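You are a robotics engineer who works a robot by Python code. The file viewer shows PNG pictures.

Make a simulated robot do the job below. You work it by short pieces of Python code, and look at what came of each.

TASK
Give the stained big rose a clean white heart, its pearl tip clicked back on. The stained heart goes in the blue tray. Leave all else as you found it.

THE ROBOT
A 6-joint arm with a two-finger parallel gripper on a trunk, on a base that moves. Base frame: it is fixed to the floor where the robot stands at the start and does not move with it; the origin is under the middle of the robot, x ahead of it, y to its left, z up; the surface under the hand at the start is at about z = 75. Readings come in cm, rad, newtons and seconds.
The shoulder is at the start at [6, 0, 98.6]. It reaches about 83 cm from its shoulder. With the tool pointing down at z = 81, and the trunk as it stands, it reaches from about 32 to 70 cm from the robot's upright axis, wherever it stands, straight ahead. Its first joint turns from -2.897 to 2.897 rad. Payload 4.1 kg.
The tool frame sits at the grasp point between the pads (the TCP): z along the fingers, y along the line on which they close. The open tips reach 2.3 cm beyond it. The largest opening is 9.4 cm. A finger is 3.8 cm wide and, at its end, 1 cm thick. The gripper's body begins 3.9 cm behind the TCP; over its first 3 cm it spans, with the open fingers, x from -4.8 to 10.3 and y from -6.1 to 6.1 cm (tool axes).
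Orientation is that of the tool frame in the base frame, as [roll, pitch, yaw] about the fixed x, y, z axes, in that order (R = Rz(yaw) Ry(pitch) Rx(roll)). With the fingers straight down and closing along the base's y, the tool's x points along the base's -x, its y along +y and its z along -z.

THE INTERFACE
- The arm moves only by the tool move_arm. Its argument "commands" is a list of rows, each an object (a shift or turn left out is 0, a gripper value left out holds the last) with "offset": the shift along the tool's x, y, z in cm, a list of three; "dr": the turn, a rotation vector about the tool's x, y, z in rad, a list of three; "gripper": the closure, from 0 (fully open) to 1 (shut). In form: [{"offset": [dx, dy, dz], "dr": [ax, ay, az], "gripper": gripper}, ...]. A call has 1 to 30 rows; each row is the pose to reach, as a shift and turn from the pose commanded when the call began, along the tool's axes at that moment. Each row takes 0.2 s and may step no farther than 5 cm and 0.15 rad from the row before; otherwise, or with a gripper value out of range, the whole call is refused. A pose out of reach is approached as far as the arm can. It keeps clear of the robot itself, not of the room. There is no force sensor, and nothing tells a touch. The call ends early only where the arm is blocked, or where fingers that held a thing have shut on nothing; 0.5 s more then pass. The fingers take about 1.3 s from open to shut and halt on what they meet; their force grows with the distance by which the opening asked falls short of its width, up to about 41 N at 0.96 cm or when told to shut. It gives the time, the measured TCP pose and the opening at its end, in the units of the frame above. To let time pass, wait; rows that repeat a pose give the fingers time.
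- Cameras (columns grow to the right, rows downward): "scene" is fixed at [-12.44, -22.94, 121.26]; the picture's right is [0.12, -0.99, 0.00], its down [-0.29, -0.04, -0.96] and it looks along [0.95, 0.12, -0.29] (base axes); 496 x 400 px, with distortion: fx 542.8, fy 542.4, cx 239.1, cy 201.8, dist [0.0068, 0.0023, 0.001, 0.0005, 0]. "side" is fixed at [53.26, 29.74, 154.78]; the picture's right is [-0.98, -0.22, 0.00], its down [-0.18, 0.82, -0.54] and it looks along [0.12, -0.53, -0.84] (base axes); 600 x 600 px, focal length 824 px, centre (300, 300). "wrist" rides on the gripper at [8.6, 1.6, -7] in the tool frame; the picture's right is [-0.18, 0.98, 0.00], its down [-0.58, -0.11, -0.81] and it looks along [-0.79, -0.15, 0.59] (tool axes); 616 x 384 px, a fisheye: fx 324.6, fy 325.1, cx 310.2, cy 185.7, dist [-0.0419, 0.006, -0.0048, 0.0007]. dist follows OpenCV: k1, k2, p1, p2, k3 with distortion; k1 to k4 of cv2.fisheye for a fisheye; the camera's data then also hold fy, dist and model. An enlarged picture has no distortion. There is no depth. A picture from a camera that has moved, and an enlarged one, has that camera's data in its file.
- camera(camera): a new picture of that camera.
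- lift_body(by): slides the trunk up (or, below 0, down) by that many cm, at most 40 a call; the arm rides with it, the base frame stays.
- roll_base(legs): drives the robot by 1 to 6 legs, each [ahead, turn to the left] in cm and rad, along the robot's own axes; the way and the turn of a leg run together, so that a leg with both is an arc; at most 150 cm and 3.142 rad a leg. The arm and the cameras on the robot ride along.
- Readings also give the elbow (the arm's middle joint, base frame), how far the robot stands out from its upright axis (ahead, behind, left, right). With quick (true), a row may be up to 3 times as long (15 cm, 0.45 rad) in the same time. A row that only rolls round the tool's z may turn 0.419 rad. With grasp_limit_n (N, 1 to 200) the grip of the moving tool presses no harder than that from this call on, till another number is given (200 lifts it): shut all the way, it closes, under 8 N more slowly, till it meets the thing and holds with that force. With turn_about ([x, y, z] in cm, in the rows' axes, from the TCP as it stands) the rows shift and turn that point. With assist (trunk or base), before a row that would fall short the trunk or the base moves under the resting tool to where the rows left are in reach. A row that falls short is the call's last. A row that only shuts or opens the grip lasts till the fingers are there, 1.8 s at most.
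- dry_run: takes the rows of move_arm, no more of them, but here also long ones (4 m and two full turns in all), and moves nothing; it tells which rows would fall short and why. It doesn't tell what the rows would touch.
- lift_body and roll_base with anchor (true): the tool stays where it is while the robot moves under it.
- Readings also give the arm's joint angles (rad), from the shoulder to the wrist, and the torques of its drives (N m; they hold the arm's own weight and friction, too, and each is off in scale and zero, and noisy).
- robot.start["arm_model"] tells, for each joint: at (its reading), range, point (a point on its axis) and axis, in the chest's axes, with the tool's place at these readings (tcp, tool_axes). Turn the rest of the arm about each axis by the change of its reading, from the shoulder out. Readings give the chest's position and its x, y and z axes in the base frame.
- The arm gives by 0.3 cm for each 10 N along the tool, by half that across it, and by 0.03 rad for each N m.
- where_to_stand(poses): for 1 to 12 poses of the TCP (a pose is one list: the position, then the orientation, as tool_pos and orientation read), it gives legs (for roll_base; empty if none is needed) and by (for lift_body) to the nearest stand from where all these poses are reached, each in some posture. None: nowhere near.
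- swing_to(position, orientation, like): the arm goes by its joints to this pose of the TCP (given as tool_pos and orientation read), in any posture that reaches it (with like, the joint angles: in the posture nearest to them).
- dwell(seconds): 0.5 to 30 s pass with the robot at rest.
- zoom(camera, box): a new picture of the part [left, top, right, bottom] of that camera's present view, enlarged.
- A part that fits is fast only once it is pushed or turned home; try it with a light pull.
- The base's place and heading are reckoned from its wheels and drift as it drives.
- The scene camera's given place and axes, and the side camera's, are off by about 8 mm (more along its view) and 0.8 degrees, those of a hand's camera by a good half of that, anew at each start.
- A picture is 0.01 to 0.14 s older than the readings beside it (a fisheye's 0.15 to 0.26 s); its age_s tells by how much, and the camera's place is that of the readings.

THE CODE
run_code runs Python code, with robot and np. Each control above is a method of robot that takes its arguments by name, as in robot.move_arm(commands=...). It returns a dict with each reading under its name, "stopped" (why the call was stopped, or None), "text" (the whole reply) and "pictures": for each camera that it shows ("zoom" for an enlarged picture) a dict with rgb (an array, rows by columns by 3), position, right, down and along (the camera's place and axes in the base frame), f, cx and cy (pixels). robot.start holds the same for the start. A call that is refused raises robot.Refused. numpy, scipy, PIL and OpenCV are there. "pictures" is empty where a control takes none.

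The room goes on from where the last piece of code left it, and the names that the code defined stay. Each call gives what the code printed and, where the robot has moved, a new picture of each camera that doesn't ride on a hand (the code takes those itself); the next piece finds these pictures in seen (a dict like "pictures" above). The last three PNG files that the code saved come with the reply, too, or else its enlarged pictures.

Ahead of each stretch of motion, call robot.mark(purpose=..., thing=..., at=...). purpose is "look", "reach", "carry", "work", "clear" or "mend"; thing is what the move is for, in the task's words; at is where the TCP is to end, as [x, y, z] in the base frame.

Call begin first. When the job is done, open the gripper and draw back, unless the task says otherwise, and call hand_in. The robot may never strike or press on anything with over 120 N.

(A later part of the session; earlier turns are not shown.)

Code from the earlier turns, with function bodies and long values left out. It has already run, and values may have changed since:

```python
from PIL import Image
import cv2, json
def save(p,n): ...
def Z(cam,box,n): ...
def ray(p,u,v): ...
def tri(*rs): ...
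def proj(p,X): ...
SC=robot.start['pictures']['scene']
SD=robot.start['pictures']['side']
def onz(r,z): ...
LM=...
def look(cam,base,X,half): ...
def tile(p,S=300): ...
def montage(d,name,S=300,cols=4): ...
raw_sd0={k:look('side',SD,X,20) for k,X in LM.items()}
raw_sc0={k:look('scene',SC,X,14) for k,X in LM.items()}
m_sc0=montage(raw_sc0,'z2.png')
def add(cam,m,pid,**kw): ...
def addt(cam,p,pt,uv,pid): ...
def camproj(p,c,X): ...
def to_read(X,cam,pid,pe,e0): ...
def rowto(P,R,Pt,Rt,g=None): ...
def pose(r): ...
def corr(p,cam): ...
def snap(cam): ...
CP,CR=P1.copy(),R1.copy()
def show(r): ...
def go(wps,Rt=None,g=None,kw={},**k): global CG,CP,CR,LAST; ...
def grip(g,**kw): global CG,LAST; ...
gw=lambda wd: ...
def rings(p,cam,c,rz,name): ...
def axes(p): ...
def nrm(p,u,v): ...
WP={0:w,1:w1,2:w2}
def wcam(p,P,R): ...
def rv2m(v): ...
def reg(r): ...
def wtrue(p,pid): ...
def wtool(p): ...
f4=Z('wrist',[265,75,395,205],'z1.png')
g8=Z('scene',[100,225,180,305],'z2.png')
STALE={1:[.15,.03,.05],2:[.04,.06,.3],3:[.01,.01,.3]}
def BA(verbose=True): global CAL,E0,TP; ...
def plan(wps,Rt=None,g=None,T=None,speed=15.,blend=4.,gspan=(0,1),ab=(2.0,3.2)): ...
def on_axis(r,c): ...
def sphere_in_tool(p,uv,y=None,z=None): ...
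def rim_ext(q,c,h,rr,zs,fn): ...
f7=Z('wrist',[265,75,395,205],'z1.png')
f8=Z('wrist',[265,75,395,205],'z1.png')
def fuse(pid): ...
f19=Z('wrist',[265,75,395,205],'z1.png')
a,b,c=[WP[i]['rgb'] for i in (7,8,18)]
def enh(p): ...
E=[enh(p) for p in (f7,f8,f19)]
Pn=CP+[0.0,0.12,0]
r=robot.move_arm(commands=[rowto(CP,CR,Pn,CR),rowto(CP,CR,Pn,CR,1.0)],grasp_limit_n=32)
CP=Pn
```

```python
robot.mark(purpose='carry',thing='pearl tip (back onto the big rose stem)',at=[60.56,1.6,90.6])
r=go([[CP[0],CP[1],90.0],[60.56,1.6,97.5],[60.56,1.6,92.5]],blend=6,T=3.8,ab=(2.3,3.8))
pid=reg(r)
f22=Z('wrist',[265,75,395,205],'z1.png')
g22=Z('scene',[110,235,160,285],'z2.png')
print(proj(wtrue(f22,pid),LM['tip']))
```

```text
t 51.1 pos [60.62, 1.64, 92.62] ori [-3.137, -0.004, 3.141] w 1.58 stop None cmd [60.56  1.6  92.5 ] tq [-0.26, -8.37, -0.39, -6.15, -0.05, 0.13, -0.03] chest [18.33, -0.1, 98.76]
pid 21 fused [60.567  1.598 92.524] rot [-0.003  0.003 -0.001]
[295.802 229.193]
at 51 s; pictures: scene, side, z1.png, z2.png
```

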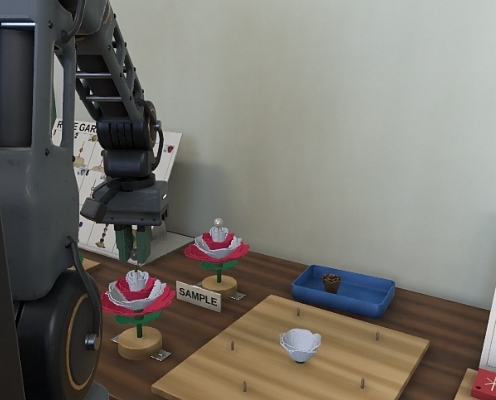

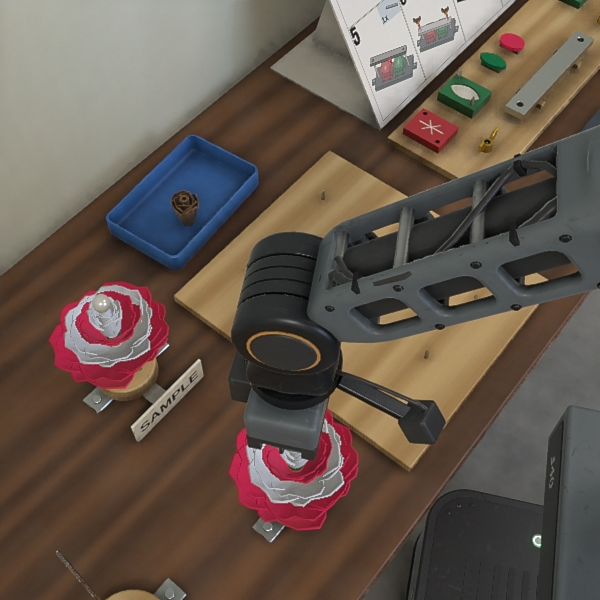

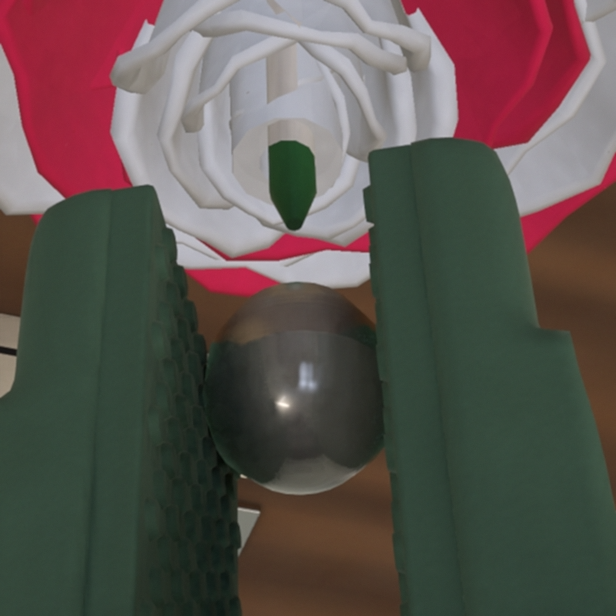

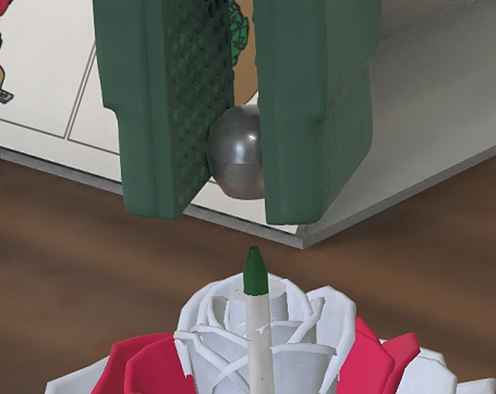

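```python
add('wrist',f22,21,tip=(294,223.5)); STALE[21]=[.02,.02,.03]
addt('scene',g22,[1.9,-0.79,2.3],(266,225),21); addt('scene',g22,[1.9,0.79,2.3],(177,220),21)
BA(False)
PT=TP[4][1].T@(LM['pearl']-TP[4][0])
print(TP[21][0],'pearl now',TP[21][0]+TP[21][1]@PT,'tri',tri(ray(corr(g22,'scene'),249.5,147),ray(wtrue(f22,21),300,397)),'goal',LM['pearl'],LM['tip'])
```

```text
hub [60.624  1.619 88.028] [0.037 0.022 0.034]
p1 [ 60.029 -13.148  77.691] [0.033 0.022 0.032]
p2 [ 71.943 -22.969  77.675] [0.047 0.036 0.039]
p3 [ 65.702 -35.518  77.682] [0.051 0.042 0.041]
p4 [ 52.919 -31.944  77.674] [0.043 0.033 0.037]
pearl [60.603  1.611 88.968] [0.034 0.021 0.029]
ps [ 45.75  -25.027  76.686] [0.043 0.03  0.047]
psb [ 45.737 -25.035  76.086] [0.044 0.032 0.05 ]
seat [60.65   1.576 83.512] [0.041 0.026 0.067]
spearl [81.709 -7.748 88.97 ] [0.059 0.041 0.042]
tip [60.608  1.616 88.862] [0.034 0.02  0.029]
wh [ 50.146 -16.075  80.595] [0.032 0.023 0.03 ]
[[-0.389 -0.347  0.165  0.004 -0.004  0.   ]
 [-0.417 -0.891 -0.13  -0.     0.006 -0.001]
 [-0.626 -0.633 -0.258 -0.002 -0.011  0.002]] e0 [-0.049  0.069  0.    -0.    -0.    -0.002] fg [-0.039  0.07 ] cost 49.84876893306324
[60.607  1.597 92.516] pearl now [60.699  1.606 90.892] tri (array([60.686,  1.602, 90.931]), [np.float64(0.012794297168616662), np.float64(0.012794297168610365)]) goal [60.603  1.611 88.968] [60.608  1.616 88.862]
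at 51 s; pictures: none, as the robot has not moved
```

```python
robot.mark(purpose='work',thing='pearl tip (press it home till it clicks)',at=[60.5,1.61,90.55])
r=go([[60.495,1.61,91.9],[60.50,1.61,90.05]],T=2.0,blend=0.25,ab=(2.0,3.0))
pid=reg(r)
f23=Z('wrist',[265,75,395,205],'z1.png')
g23=Z('scene',[100,225,180,305],'z2.png')
Image.fromarray(np.hstack([g8['rgb'],g23['rgb']])).save('z2.png')
Image.fromarray(np.hstack([f4['rgb'],f23['rgb']])).save('z1.png')
```

```text
t 53.1 pos [60.36, 1.64, 90.42] ori [-3.14, 0.002, -3.141] w 1.58 stop None cmd [60.5   1.61 90.05] tq [-0.38, -4.39, -0.33, -2.98, -0.02, -0.22, -0.04] chest [18.25, -0.1, 98.78]
pid 22 fused [60.464  1.643 90.214] rot [-0.002 -0.002  0.   ]
at 53 s; pictures: scene, side, z2.png, z1.png
```

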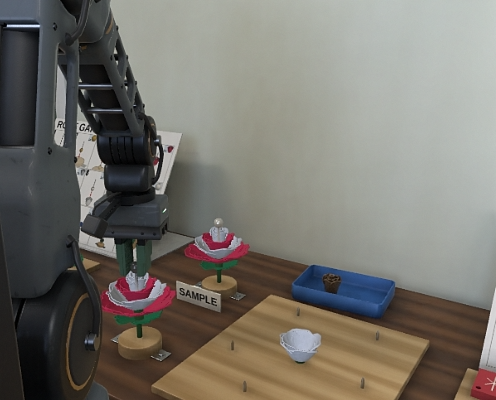

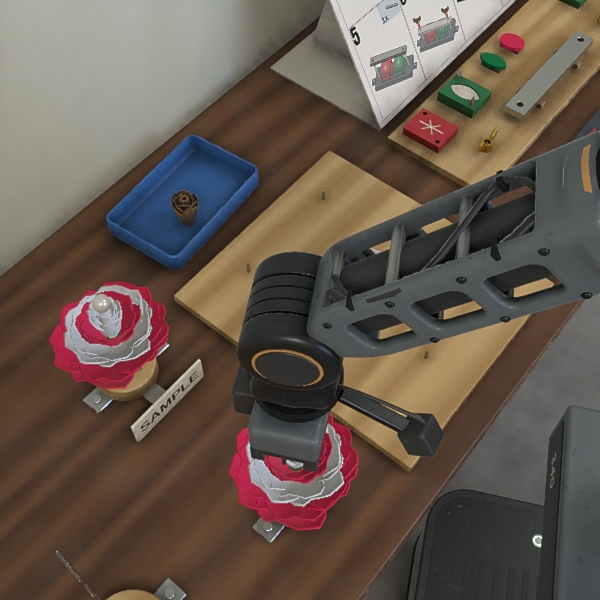

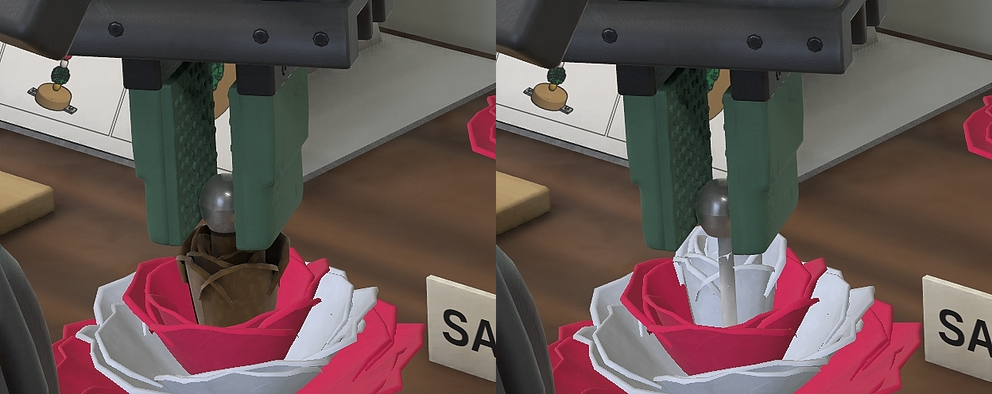

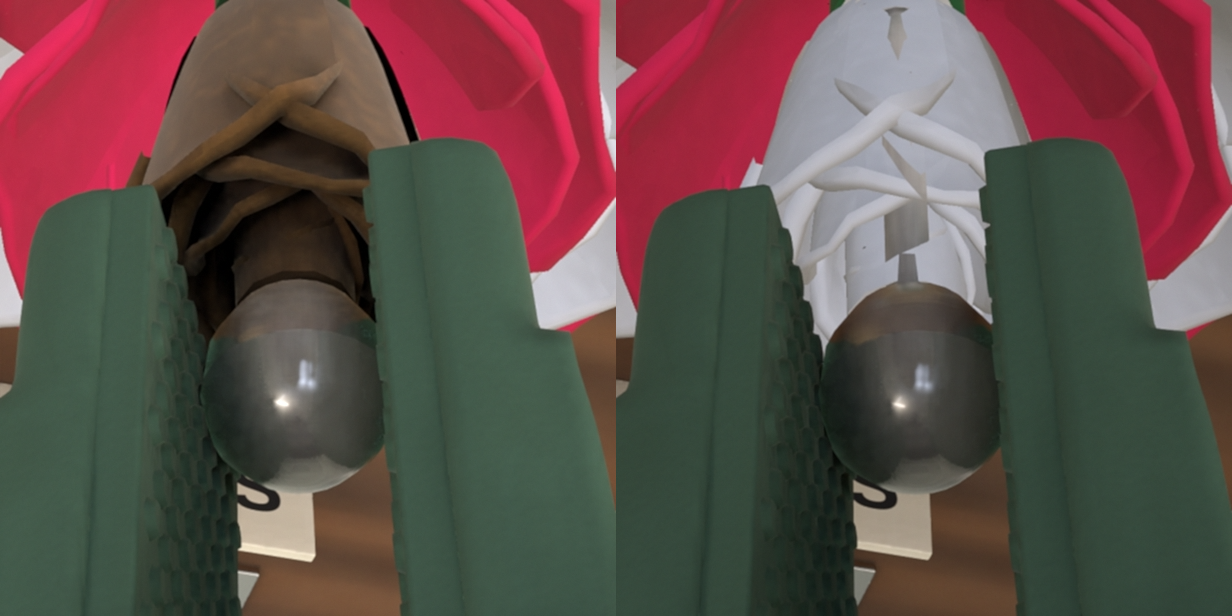

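```python
ga=Z('scene',[122,252,150,280],'z3.png')
robot.mark(purpose='work',thing='pearl tip (light pull to check the click)',at=[60.51,1.61,90.78])
r=go([[60.51,1.61,90.78]],T=1.2,ab=(1.6,4.0))
pid=reg(r)
f24=Z('wrist',[265,75,395,205],'z1.png')
g24=Z('scene',[100,225,180,305],'z2.png')
gb=Z('scene',[122,252,150,280],'z3.png')
Image.fromarray(np.hstack([g8['rgb'],g24['rgb']])).save('z2.png')
Image.fromarray(np.hstack([f4['rgb'],f24['rgb']])).save('z1.png')
Image.fromarray(np.hstack([ga['rgb'],gb['rgb']])).save('z3.png')
p0=m_sc0['pearl']; print('orig top in this zoom',nrm(p0,168.3,388)*gb['f']+[gb['cx'],gb['cy']],'orig bottom',nrm(p0,170,517)*gb['f']+[gb['cx'],gb['cy']])
```

```text
t 54.4 pos [60.37, 1.64, 90.43] ori [-3.139, -0.004, 3.141] w 1.58 stop None cmd [60.51  1.61 90.78] tq [-0.17, -10.74, -0.35, -7.19, -0.11, -0.01, -0.03] chest [18.35, -0.09, 98.76]
pid 23 fused [60.483  1.653 90.66 ] rot [-0.003  0.004 -0.   ]
orig top in this zoom [244.034 115.573] orig bottom [246.267 284.993]
at 54 s; pictures: scene, side, z2.png, z1.png, z3.png
```

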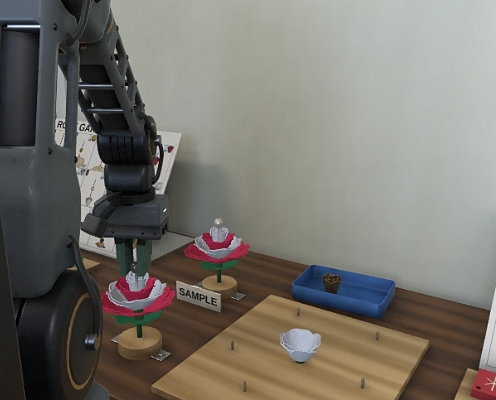

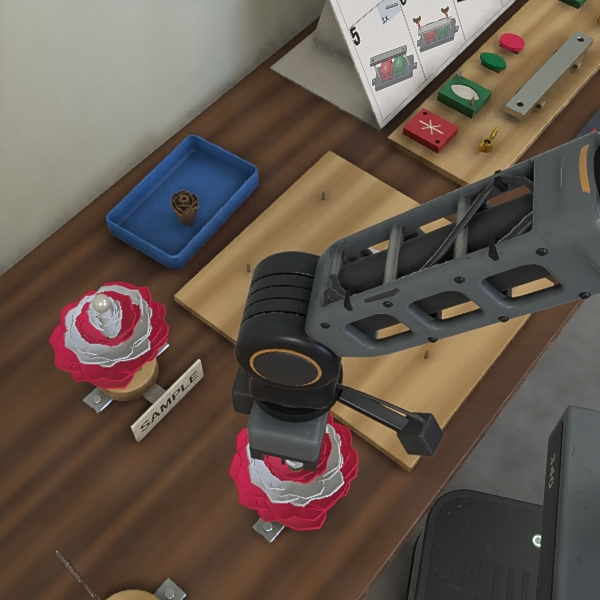

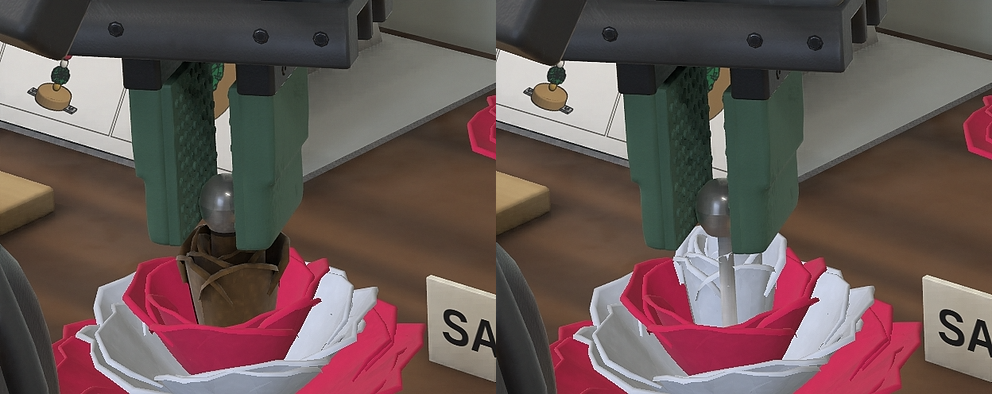

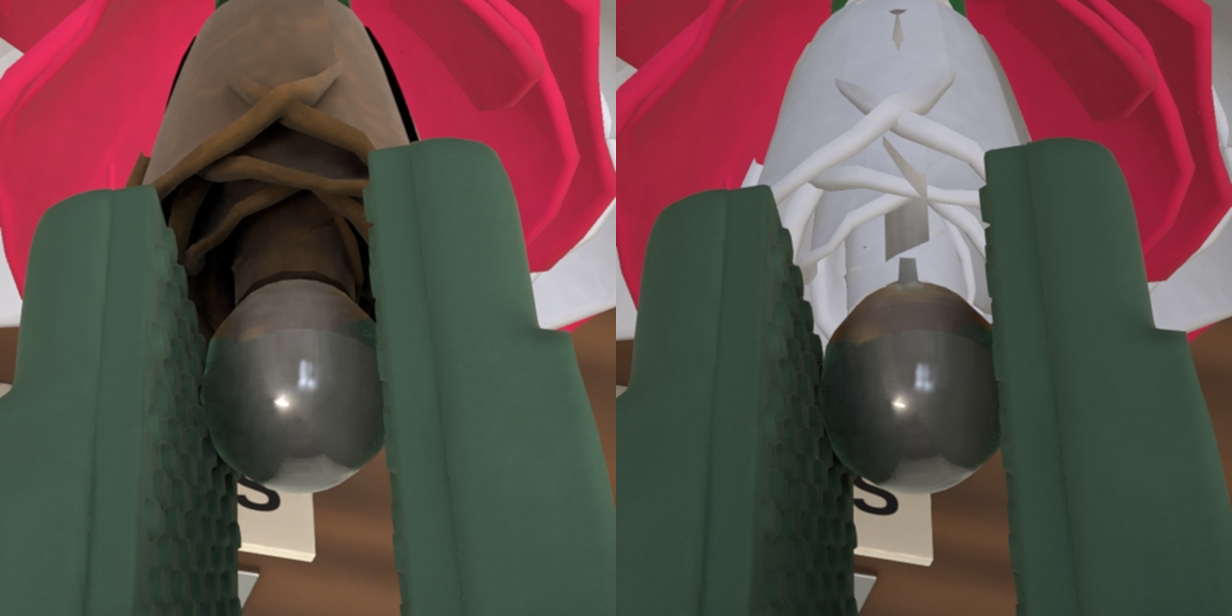

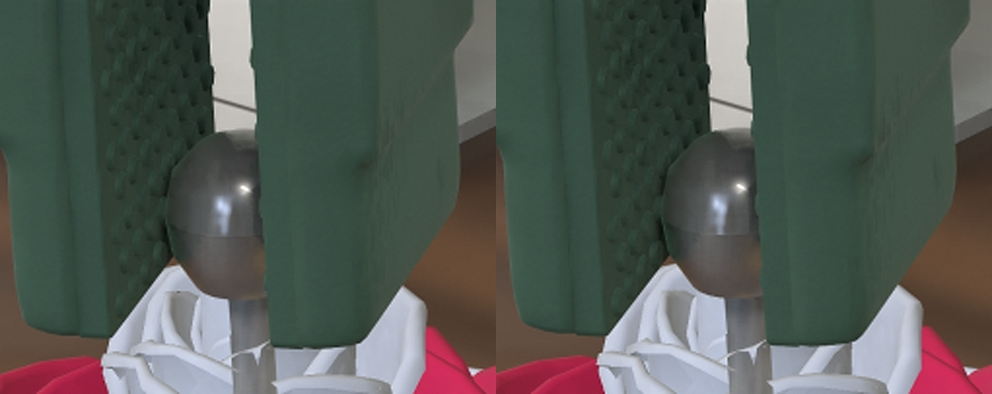

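```python
robot.mark(purpose='clear',thing='pearl tip',at=[52.0,-6.0,103.0])
r=grip(gw(3.6))
r=go([[CP[0],CP[1],99.0],[52.0,-6.0,103.0]],g=0.0,gspan=(0.15,0.8),blend=4,T=2.0,ab=(2.2,2.6))
e1=Z('scene',[85,205,265,370],'z1.png')
e2=Z('side',[40,120,460,540],'z2.png')
e3=Z('scene',[110,250,165,305],'z3.png')
```

```text
t 55.4 pos [60.39, 1.65, 90.83] ori [-3.139, -0.004, 3.141] w 3.56 stop None cmd [60.51  1.61 90.78] tq [-0.24, -8.32, -0.36, -5.4, -0.06, 0.03, -0.03] chest [18.32, -0.1, 98.77]
t 57.8 pos [52.04, -6.22, 102.99] ori [-3.141, -0.001, 3.142] w 9.4 stop None cmd [ 52.  -6. 103.] tq [-0.47, -3.54, -0.33, -7.03, -0.16, 0.13, 0.03] chest [18.31, -0.1, 98.76]
at 58 s; pictures: scene, side, z1.png, z2.png, z3.png
```

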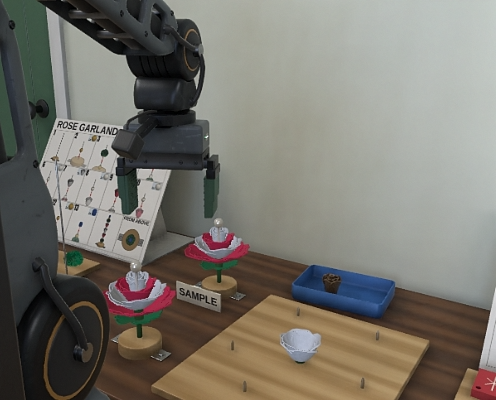

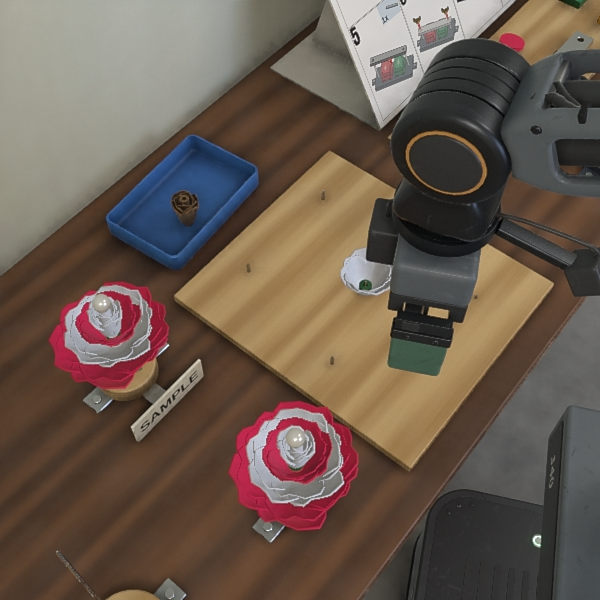

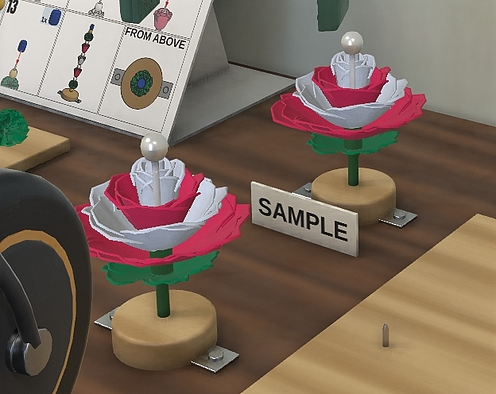

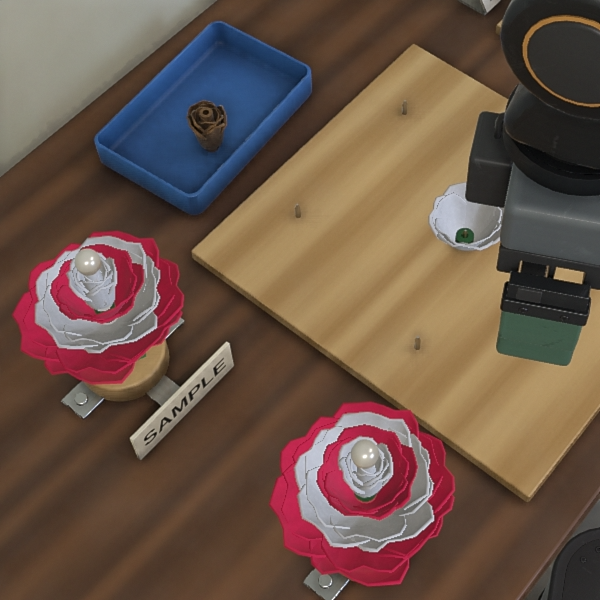

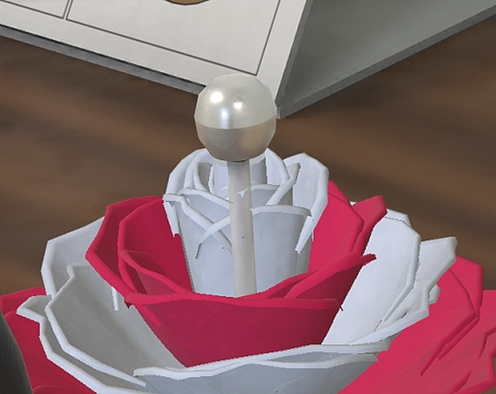

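```python
gc=Z('scene',[122,252,150,280],'z3.png')
def warp(p,q):
    s=q['f']/p['f']; M=np.array([[s,0,q['cx']-s*p['cx']],[0,s,q['cy']-s*p['cy']]]); return cv2.warpAffine(p['rgb'],M,q['rgb'].shape[1::-1])
Image.fromarray(np.hstack([warp(raw_sc0['pearl'],gc)[:,80:420],gb['rgb'][:,80:420],gc['rgb'][:,80:420]])).save('z3.png')
```

```text
at 58 s; pictures: z3.png
```

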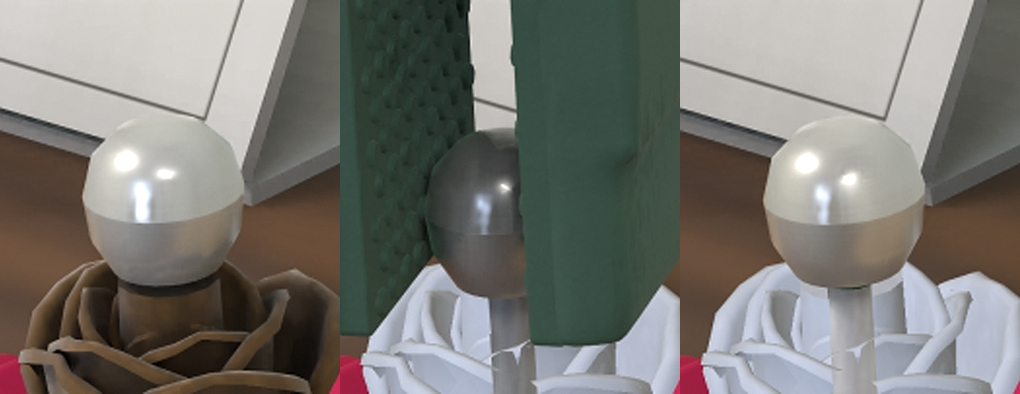

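```python
sdn=look('side',SD,[59.97,1.71,88.22],20); scn=look('scene',SC,[59.97,1.71,88.22],14)
a=warp(raw_sd0['pearl'],sdn); b=sdn['rgb']
Image.fromarray(np.hstack([a,b])).save('z1.png')
a=warp(raw_sc0['pearl'],scn)[80:330,140:400]; b=scn['rgb'][80:330,140:400]
d=np.clip(128+2*(b.astype(int)-a),0,255).astype(np.uint8)
Image.fromarray(cv2.resize(np.hstack([a,b,d]),None,fx=2,fy=2,interpolation=cv2.INTER_CUBIC)).save('z2.png')
pid=reg(r)
save(look('wrist',wtrue(WP[pid],pid),LM['pearl'],20),'z3.png')
```

```text
pid 24 fused [ 52.024  -6.051 102.973] rot [0.001 0.001 0.001]
at 58 s; pictures: z1.png, z2.png, z3.png
```

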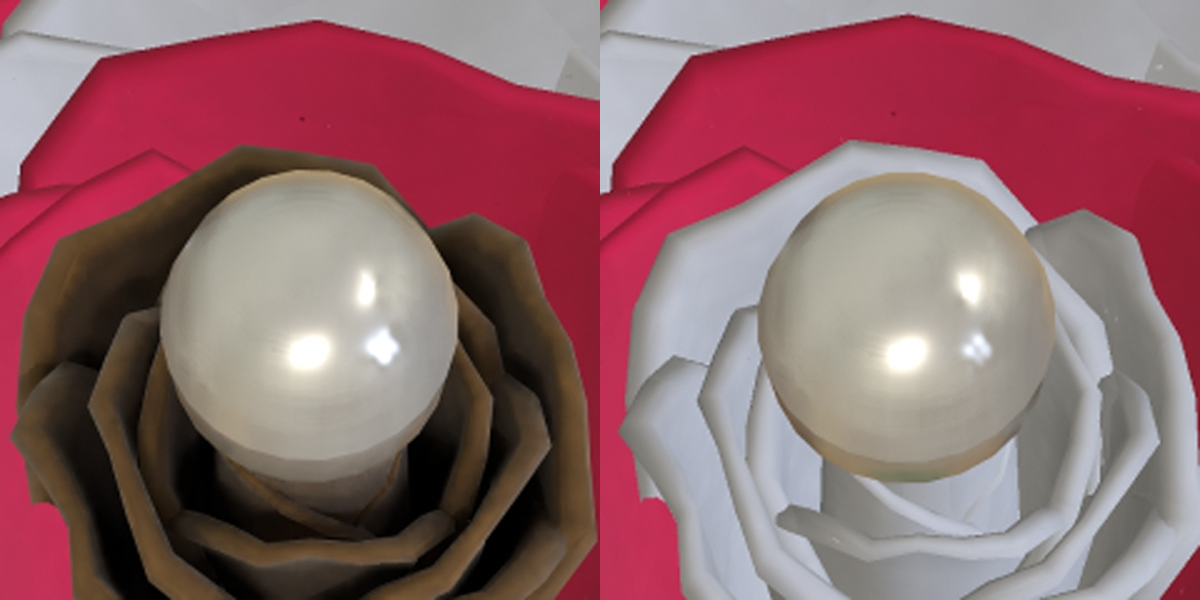

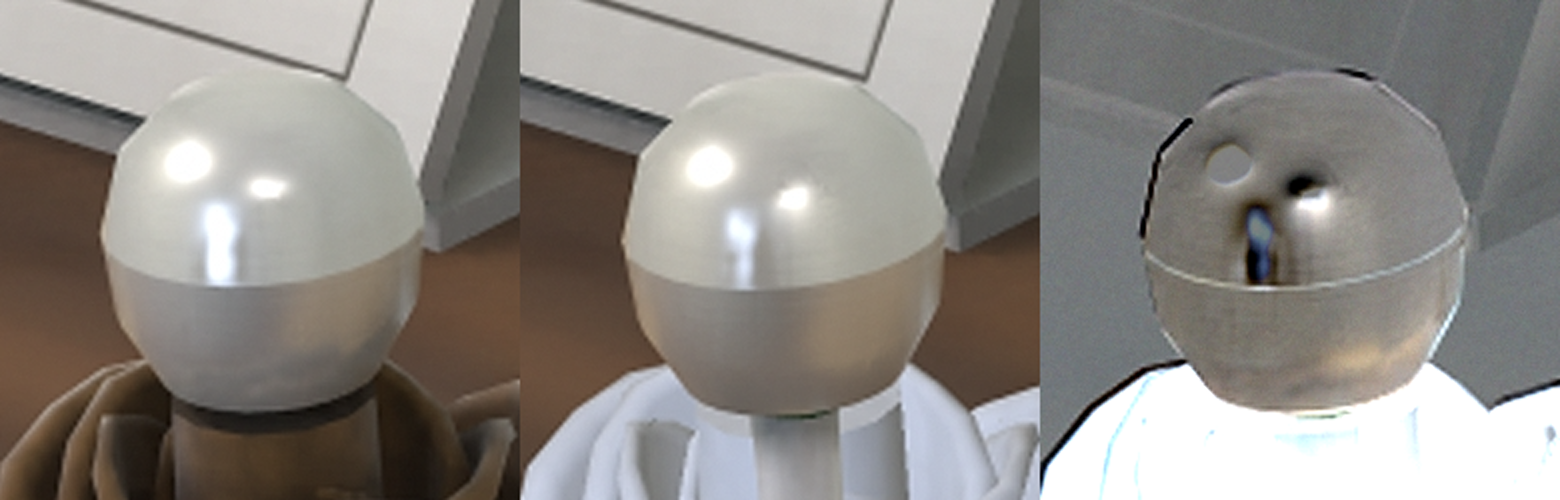

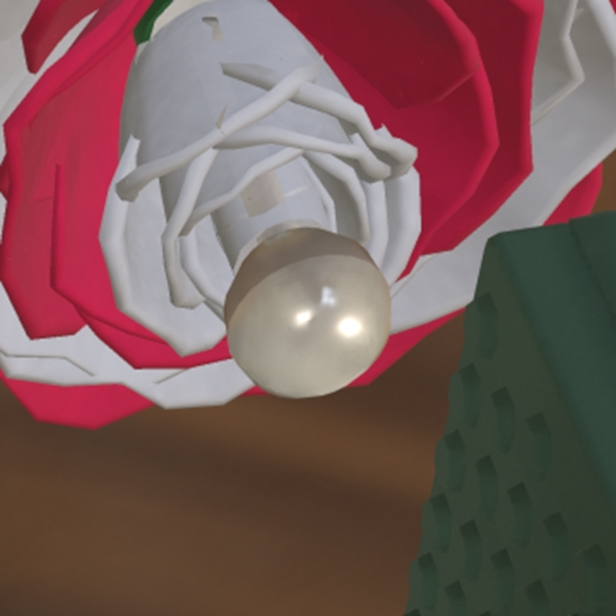

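```python
robot.mark(purpose='reach',thing='pearl tip (check that it is still clicked on)',at=[60.55,1.61,90.56])
r=go([[60.55,1.61,98.5],[60.55,1.61,90.56]],g=gw(3.0),gspan=(0,0.5),blend=4,T=2.6,ab=(2.0,4.2))
pid=reg(r)
f25=Z('wrist',[265,75,395,205],'z1.png')
```

```text
t 60.8 pos [60.31, 1.66, 90.49] ori [-3.139, 0.004, 3.14] w 3.04 stop None cmd [60.55  1.61 90.56] tq [-0.24, -9.25, -0.3, -5.46, -0.07, -0.01, -0.04] chest [18.31, -0.1, 98.76]
pid 25 fused [60.477  1.622 90.549] rot [-0.002 -0.004 -0.002]
at 61 s; pictures: scene, side, z1.png
```

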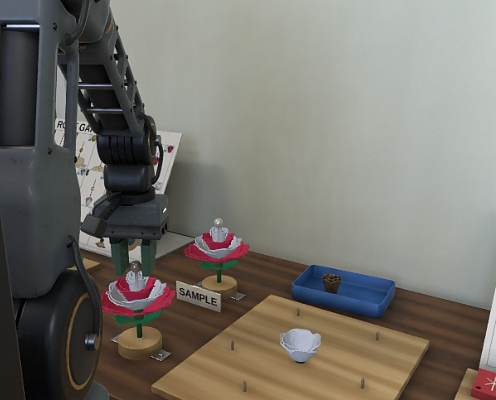

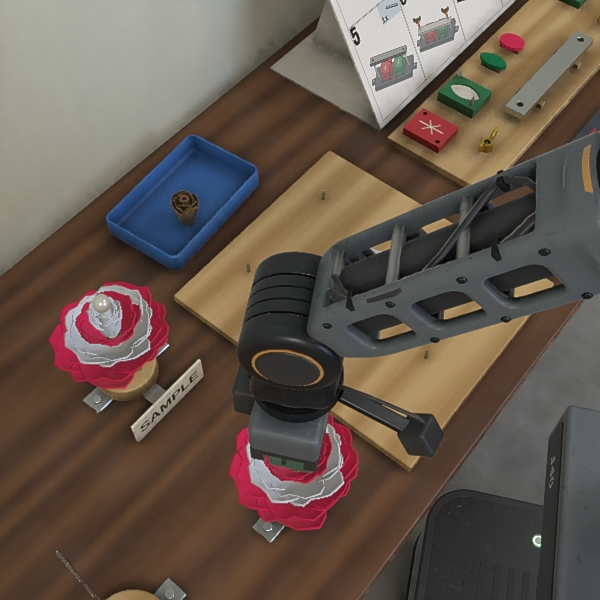

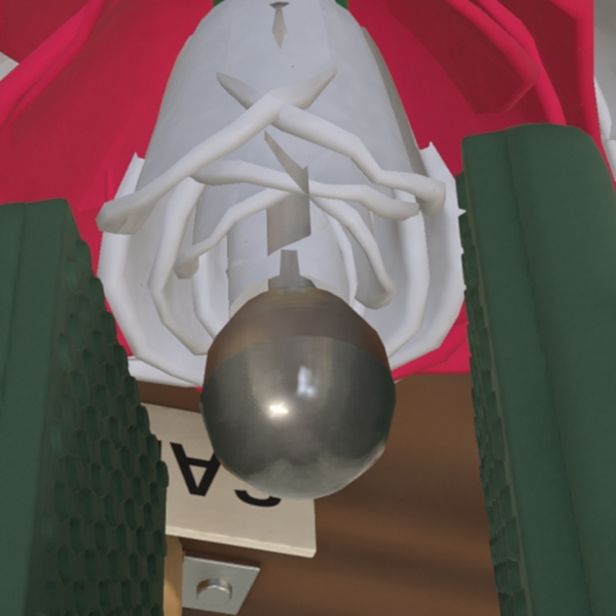

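```python
r=grip(1.0,grasp_limit_n=25)
gd=Z('scene',[122,252,150,280],'z3.png')
robot.mark(purpose='work',thing='pearl tip (light pull to check the click)',at=[60.55,1.61,90.84])
r=go([[60.55,1.61,90.84]],T=1.0,ab=(1.5,4.0))
ge=Z('scene',[122,252,150,280],'z3.png')
Image.fromarray(np.hstack([x['rgb'][:,80:420] for x in (gc,gd,ge)])).save('z3.png')
```

```text
t 62.0 pos [60.32, 1.65, 90.48] ori [-3.139, 0.004, 3.14] w 1.56 stop None cmd [60.55  1.61 90.56] tq [-0.36, -8.76, -0.34, -5.54, -0.06, 0.07, -0.02] chest [18.32, -0.1, 98.76]
t 63.1 pos [60.32, 1.59, 90.59] ori [-3.139, 0.0, 3.141] w 1.56 stop None cmd [60.55  1.61 90.84] tq [-0.55, -11.24, -0.34, -8.08, 0.05, -0.43, -0.03] chest [18.32, -0.1, 98.76]
at 63 s; pictures: scene, side, z3.png
```

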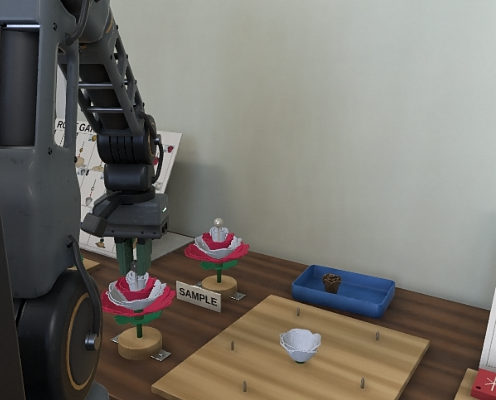

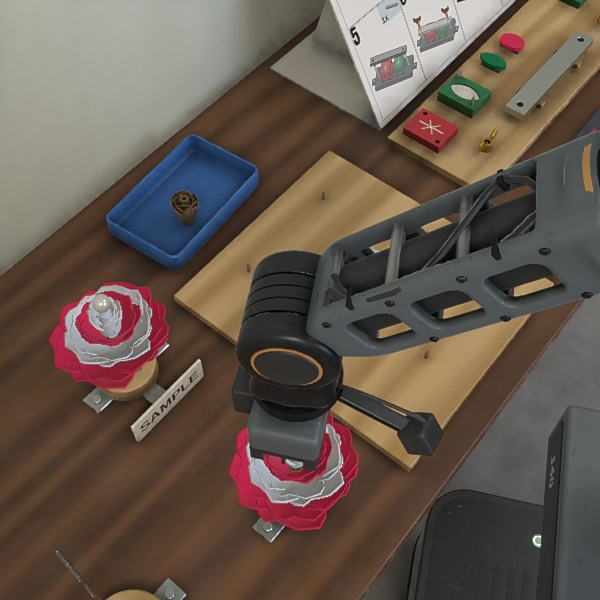

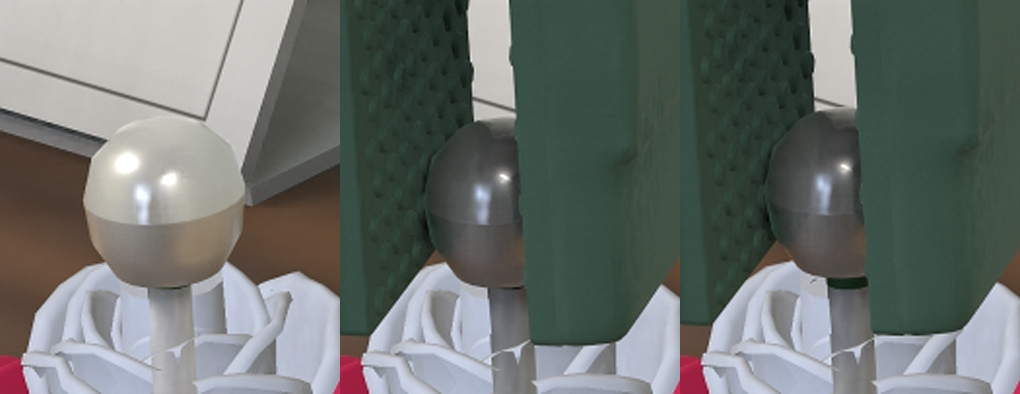

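```python
r=go([[60.53,1.61,90.58]],T=0.8,ab=(1.5,4.0))
gf=Z('scene',[122,252,150,280],'z3.png')
Image.fromarray(np.hstack([x['rgb'][:,80:420] for x in (gd,ge,gf)])).save('z3.png')
```

```text
t 64.0 pos [60.31, 1.59, 90.59] ori [-3.141, 0.004, -3.141] w 1.56 stop None cmd [60.53  1.61 90.58] tq [0.6, -8.74, -0.33, -5.92, -0.36, -0.36, -0.05] chest [18.3, -0.08, 98.77]
at 64 s; pictures: scene, side, z3.png
```

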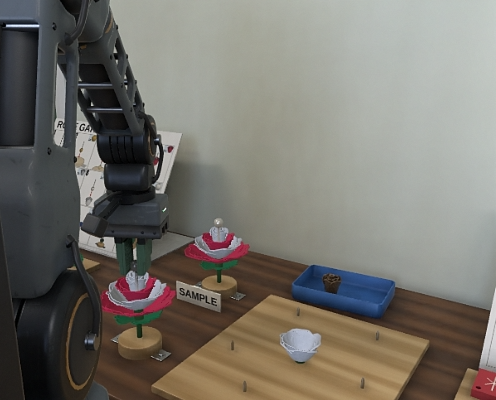

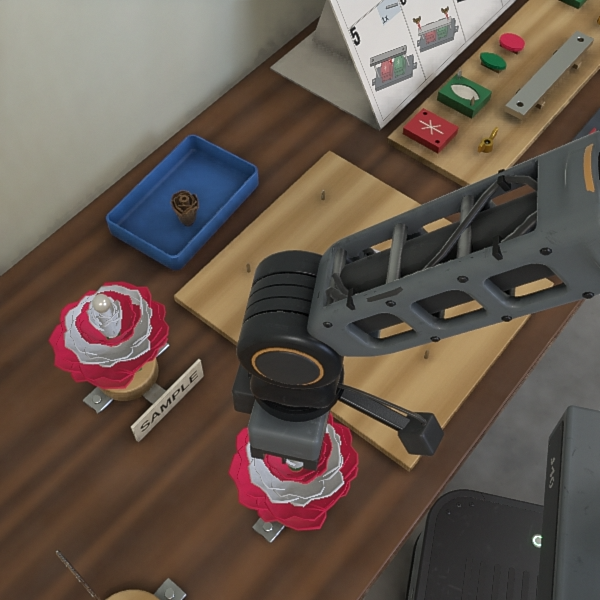

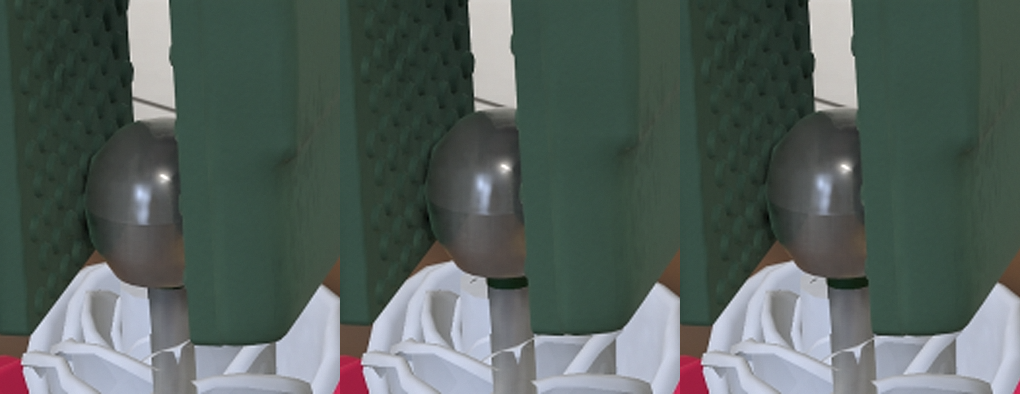

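```python
robot.mark(purpose='mend',thing='pearl tip (lift clear, then press home again)',at=[60.53,1.61,92.1])
r=go([[60.53,1.61,92.1]],T=1.4,ab=(2.0,4.0),kw={'grasp_limit_n':32})
pid=reg(r)
f26=Z('wrist',[265,75,395,205],'z1.png')
g26=Z('scene',[110,235,160,285],'z2.png')
print(proj(wtrue(f26,pid),LM['tip']))
```

```text
t 65.7 pos [60.5, 1.65, 92.1] ori [-3.141, 0.004, -3.141] w 1.53 stop None cmd [60.53  1.61 92.1 ] tq [-0.43, -8.23, -0.36, -5.99, -0.07, 0.08, 0.01] chest [18.33, -0.1, 98.76]
pid 26 fused [60.541  1.639 92.11 ] rot [-0.002 -0.004  0.   ]
[291.692 259.612]
at 66 s; pictures: scene, side, z1.png, z2.png
```

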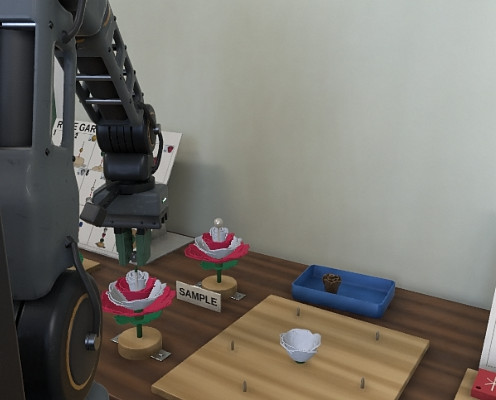

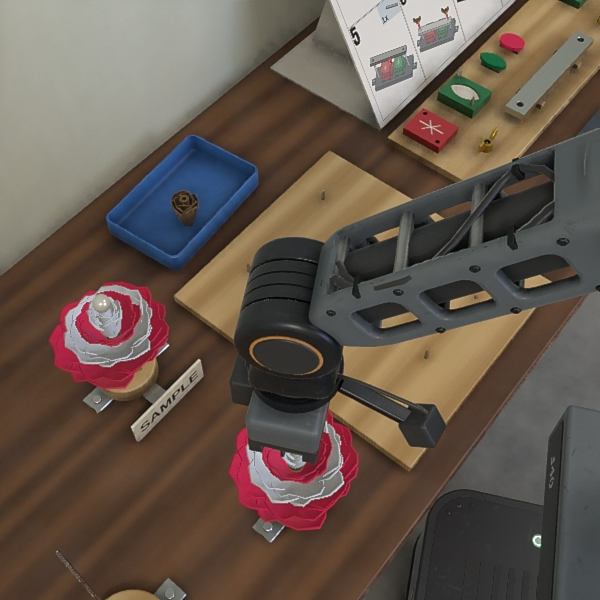

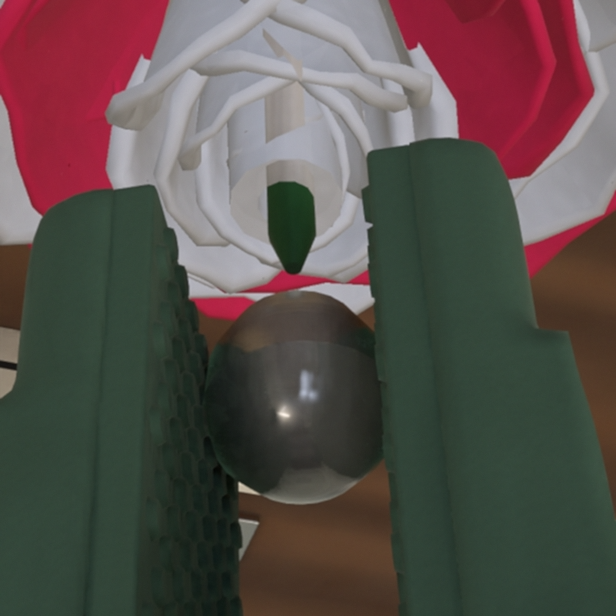

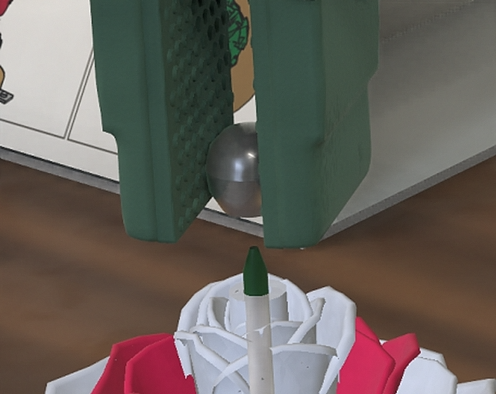

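```python
add('wrist',f26,26,tip=(293,268.5)); STALE[26]=[.02,.02,.03]
addt('scene',g26,[1.9,-0.77,2.3],(264,248),26); addt('scene',g26,[1.9,0.77,2.3],(176,243),26)
BA(False)
print(TP[26][0],'tri',tri(ray(corr(g26,'scene'),248.5,165),ray(wtrue(f26,26),301,406)),'goal',LM['pearl'],LM['tip'])
```

```text
hub [60.632  1.621 88.029] [0.036 0.022 0.034]
p1 [ 60.033 -13.148  77.691] [0.033 0.022 0.032]
p2 [ 71.948 -22.972  77.675] [0.047 0.035 0.038]
p3 [ 65.704 -35.521  77.682] [0.051 0.042 0.041]
p4 [ 52.92  -31.945  77.673] [0.043 0.033 0.036]
pearl [60.61   1.613 88.969] [0.034 0.021 0.028]
ps [ 45.751 -25.027  76.685] [0.043 0.03  0.047]
psb [ 45.739 -25.035  76.085] [0.044 0.032 0.05 ]
seat [60.658  1.578 83.515] [0.04  0.025 0.067]
spearl [81.717 -7.75  88.972] [0.058 0.04  0.041]
tip [60.617  1.617 88.865] [0.033 0.019 0.028]
wh [ 50.149 -16.074  80.594] [0.032 0.022 0.03 ]
[[-0.403 -0.353  0.155  0.004 -0.004  0.001]
 [-0.426 -0.889 -0.138 -0.     0.007 -0.001]
 [-0.625 -0.634 -0.258 -0.002 -0.012  0.003]] e0 [-0.051  0.071  0.    -0.    -0.    -0.002] fg [-0.04  0.07] cost 51.218029924614335
[60.509  1.628 92.083] tri (array([60.634,  1.633, 90.58 ]), [np.float64(0.0034721640349346453), np.float64(0.0034721640349429468)]) goal [60.61   1.613 88.969] [60.617  1.617 88.865]
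at 66 s; pictures: none, as the robot has not moved
```

```python
robot.mark(purpose='work',thing='pearl tip (press it home till it clicks)',at=[60.52,1.6,90.45])
r=go([[60.52,1.60,89.88]],T=1.8,ab=(2.0,3.5))
gg=Z('scene',[122,252,150,280],'z3.png')
Image.fromarray(np.hstack([x['rgb'][:,80:420] for x in (gc,ga,gg)])).save('z3.png')
f27=Z('wrist',[265,75,395,205],'z1.png')
```

```text
t 67.6 pos [60.36, 1.6, 90.45] ori [3.14, 0.004, -3.141] w 1.53 stop None cmd [60.52  1.6  89.88] tq [-0.44, -4.04, -0.31, -3.0, -0.11, -0.28, -0.04] chest [18.25, -0.11, 98.77]
at 68 s; pictures: scene, side, z3.png, z1.png
```

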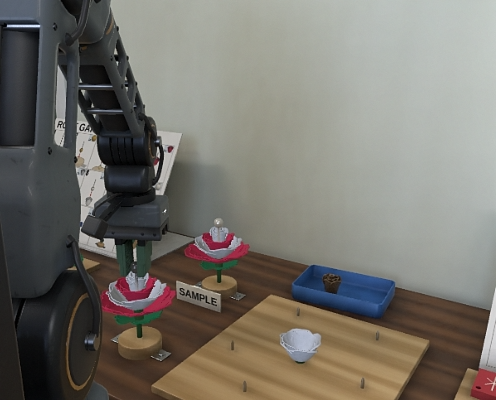

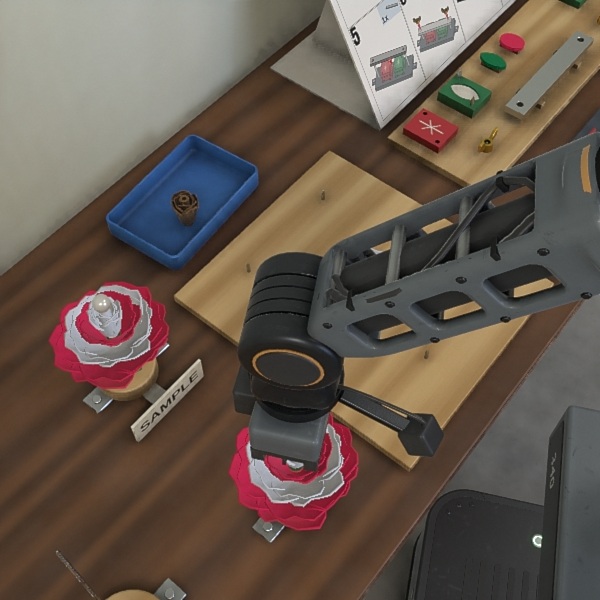

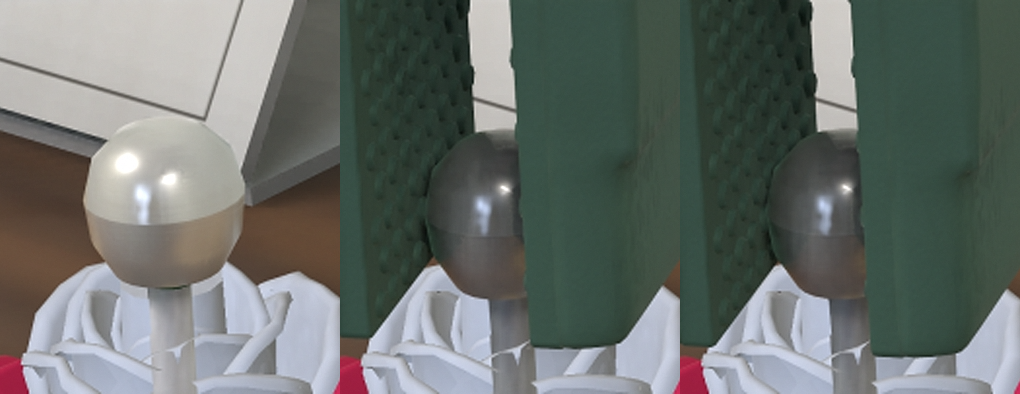

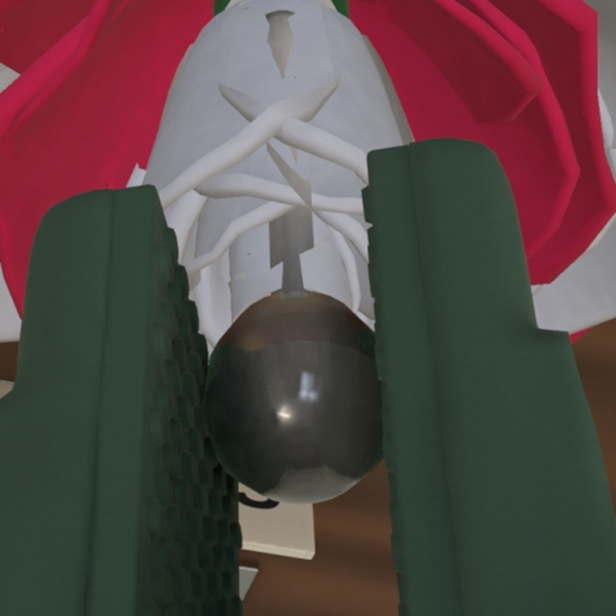

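```python
robot.mark(purpose='work',thing='pearl tip (light pull to check the click)',at=[60.52,1.6,90.55])
r=go([[60.52,1.60,90.55]],T=1.0,ab=(1.8,3.5))
gh=Z('scene',[122,252,150,280],'z3.png')
Image.fromarray(np.hstack([x['rgb'][:,80:420] for x in (gc,gg,gh)])).save('z3.png')
```

```text
t 68.7 pos [60.37, 1.59, 90.46] ori [-3.141, -0.004, 3.141] w 1.53 stop None cmd [60.52  1.6  90.55] tq [0.76, -10.14, -0.36, -6.37, -0.45, 0.16, -0.04] chest [18.33, -0.08, 98.75]
at 69 s; pictures: scene, side, z3.png
```

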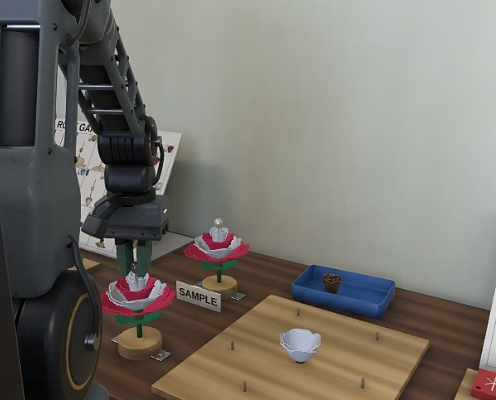

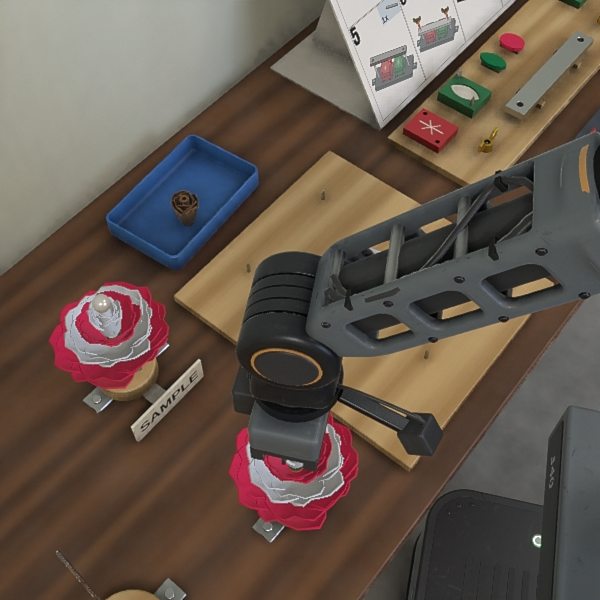

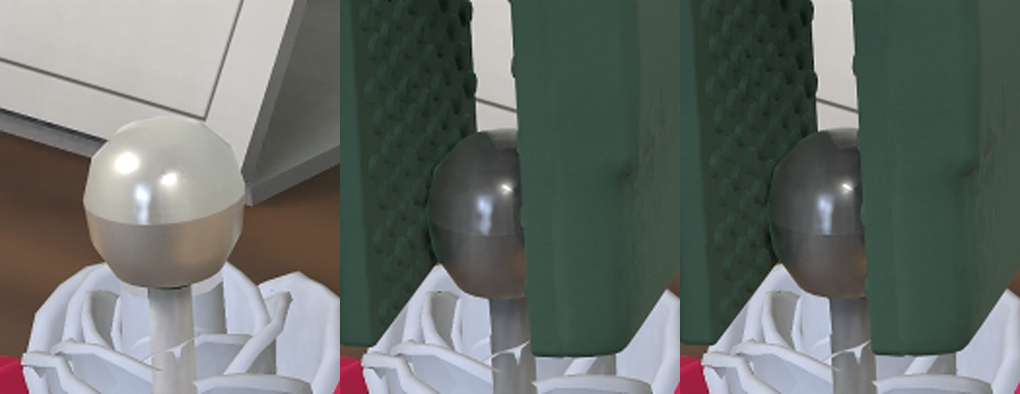

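```python
robot.mark(purpose='clear',thing='pearl tip',at=[52.0,-6.0,103.0])
Pn=np.array([60.52,1.61,90.36])
r=robot.move_arm(commands=[rowto(CP,CR,Pn,CR),rowto(CP,CR,Pn,CR,gw(3.6))]); CP=Pn; CG=gw(3.6); show(r)
gi=Z('scene',[122,252,150,280],'z3.png')
r=go([[CP[0],CP[1],99.0],[52.0,-6.0,103.0]],g=0.0,gspan=(0.15,0.8),blend=4,T=2.0,ab=(2.2,2.6))
gj=Z('scene',[122,252,150,280],'z3.png')
Image.fromarray(np.hstack([warp(raw_sc0['pearl'],gc)[:,80:420]]+[x['rgb'][:,80:420] for x in (gi,gj)])).save('z3.png')
e1=Z('scene',[85,205,405,400],'z1.png')
e2=Z('side',[40,120,460,540],'z2.png')
```

```text
t 69.6 pos [60.43, 1.56, 90.36] ori [-3.141, -0.004, 3.141] w 3.65 stop None cmd [60.52  1.61 90.36] tq [-0.29, -8.72, -0.27, -5.47, -0.1, 0.07, 0.0] chest [18.32, -0.09, 98.76]
t 72.0 pos [51.84, -5.91, 102.74] ori [-3.139, -0.004, 3.141] w 9.39 stop None cmd [ 52.  -6. 103.] tq [0.04, -3.93, -0.33, -6.66, -0.15, 0.16, -0.06] chest [18.32, -0.1, 98.76]
at 72 s; pictures: scene, side, z3.png, z1.png, z2.png
```

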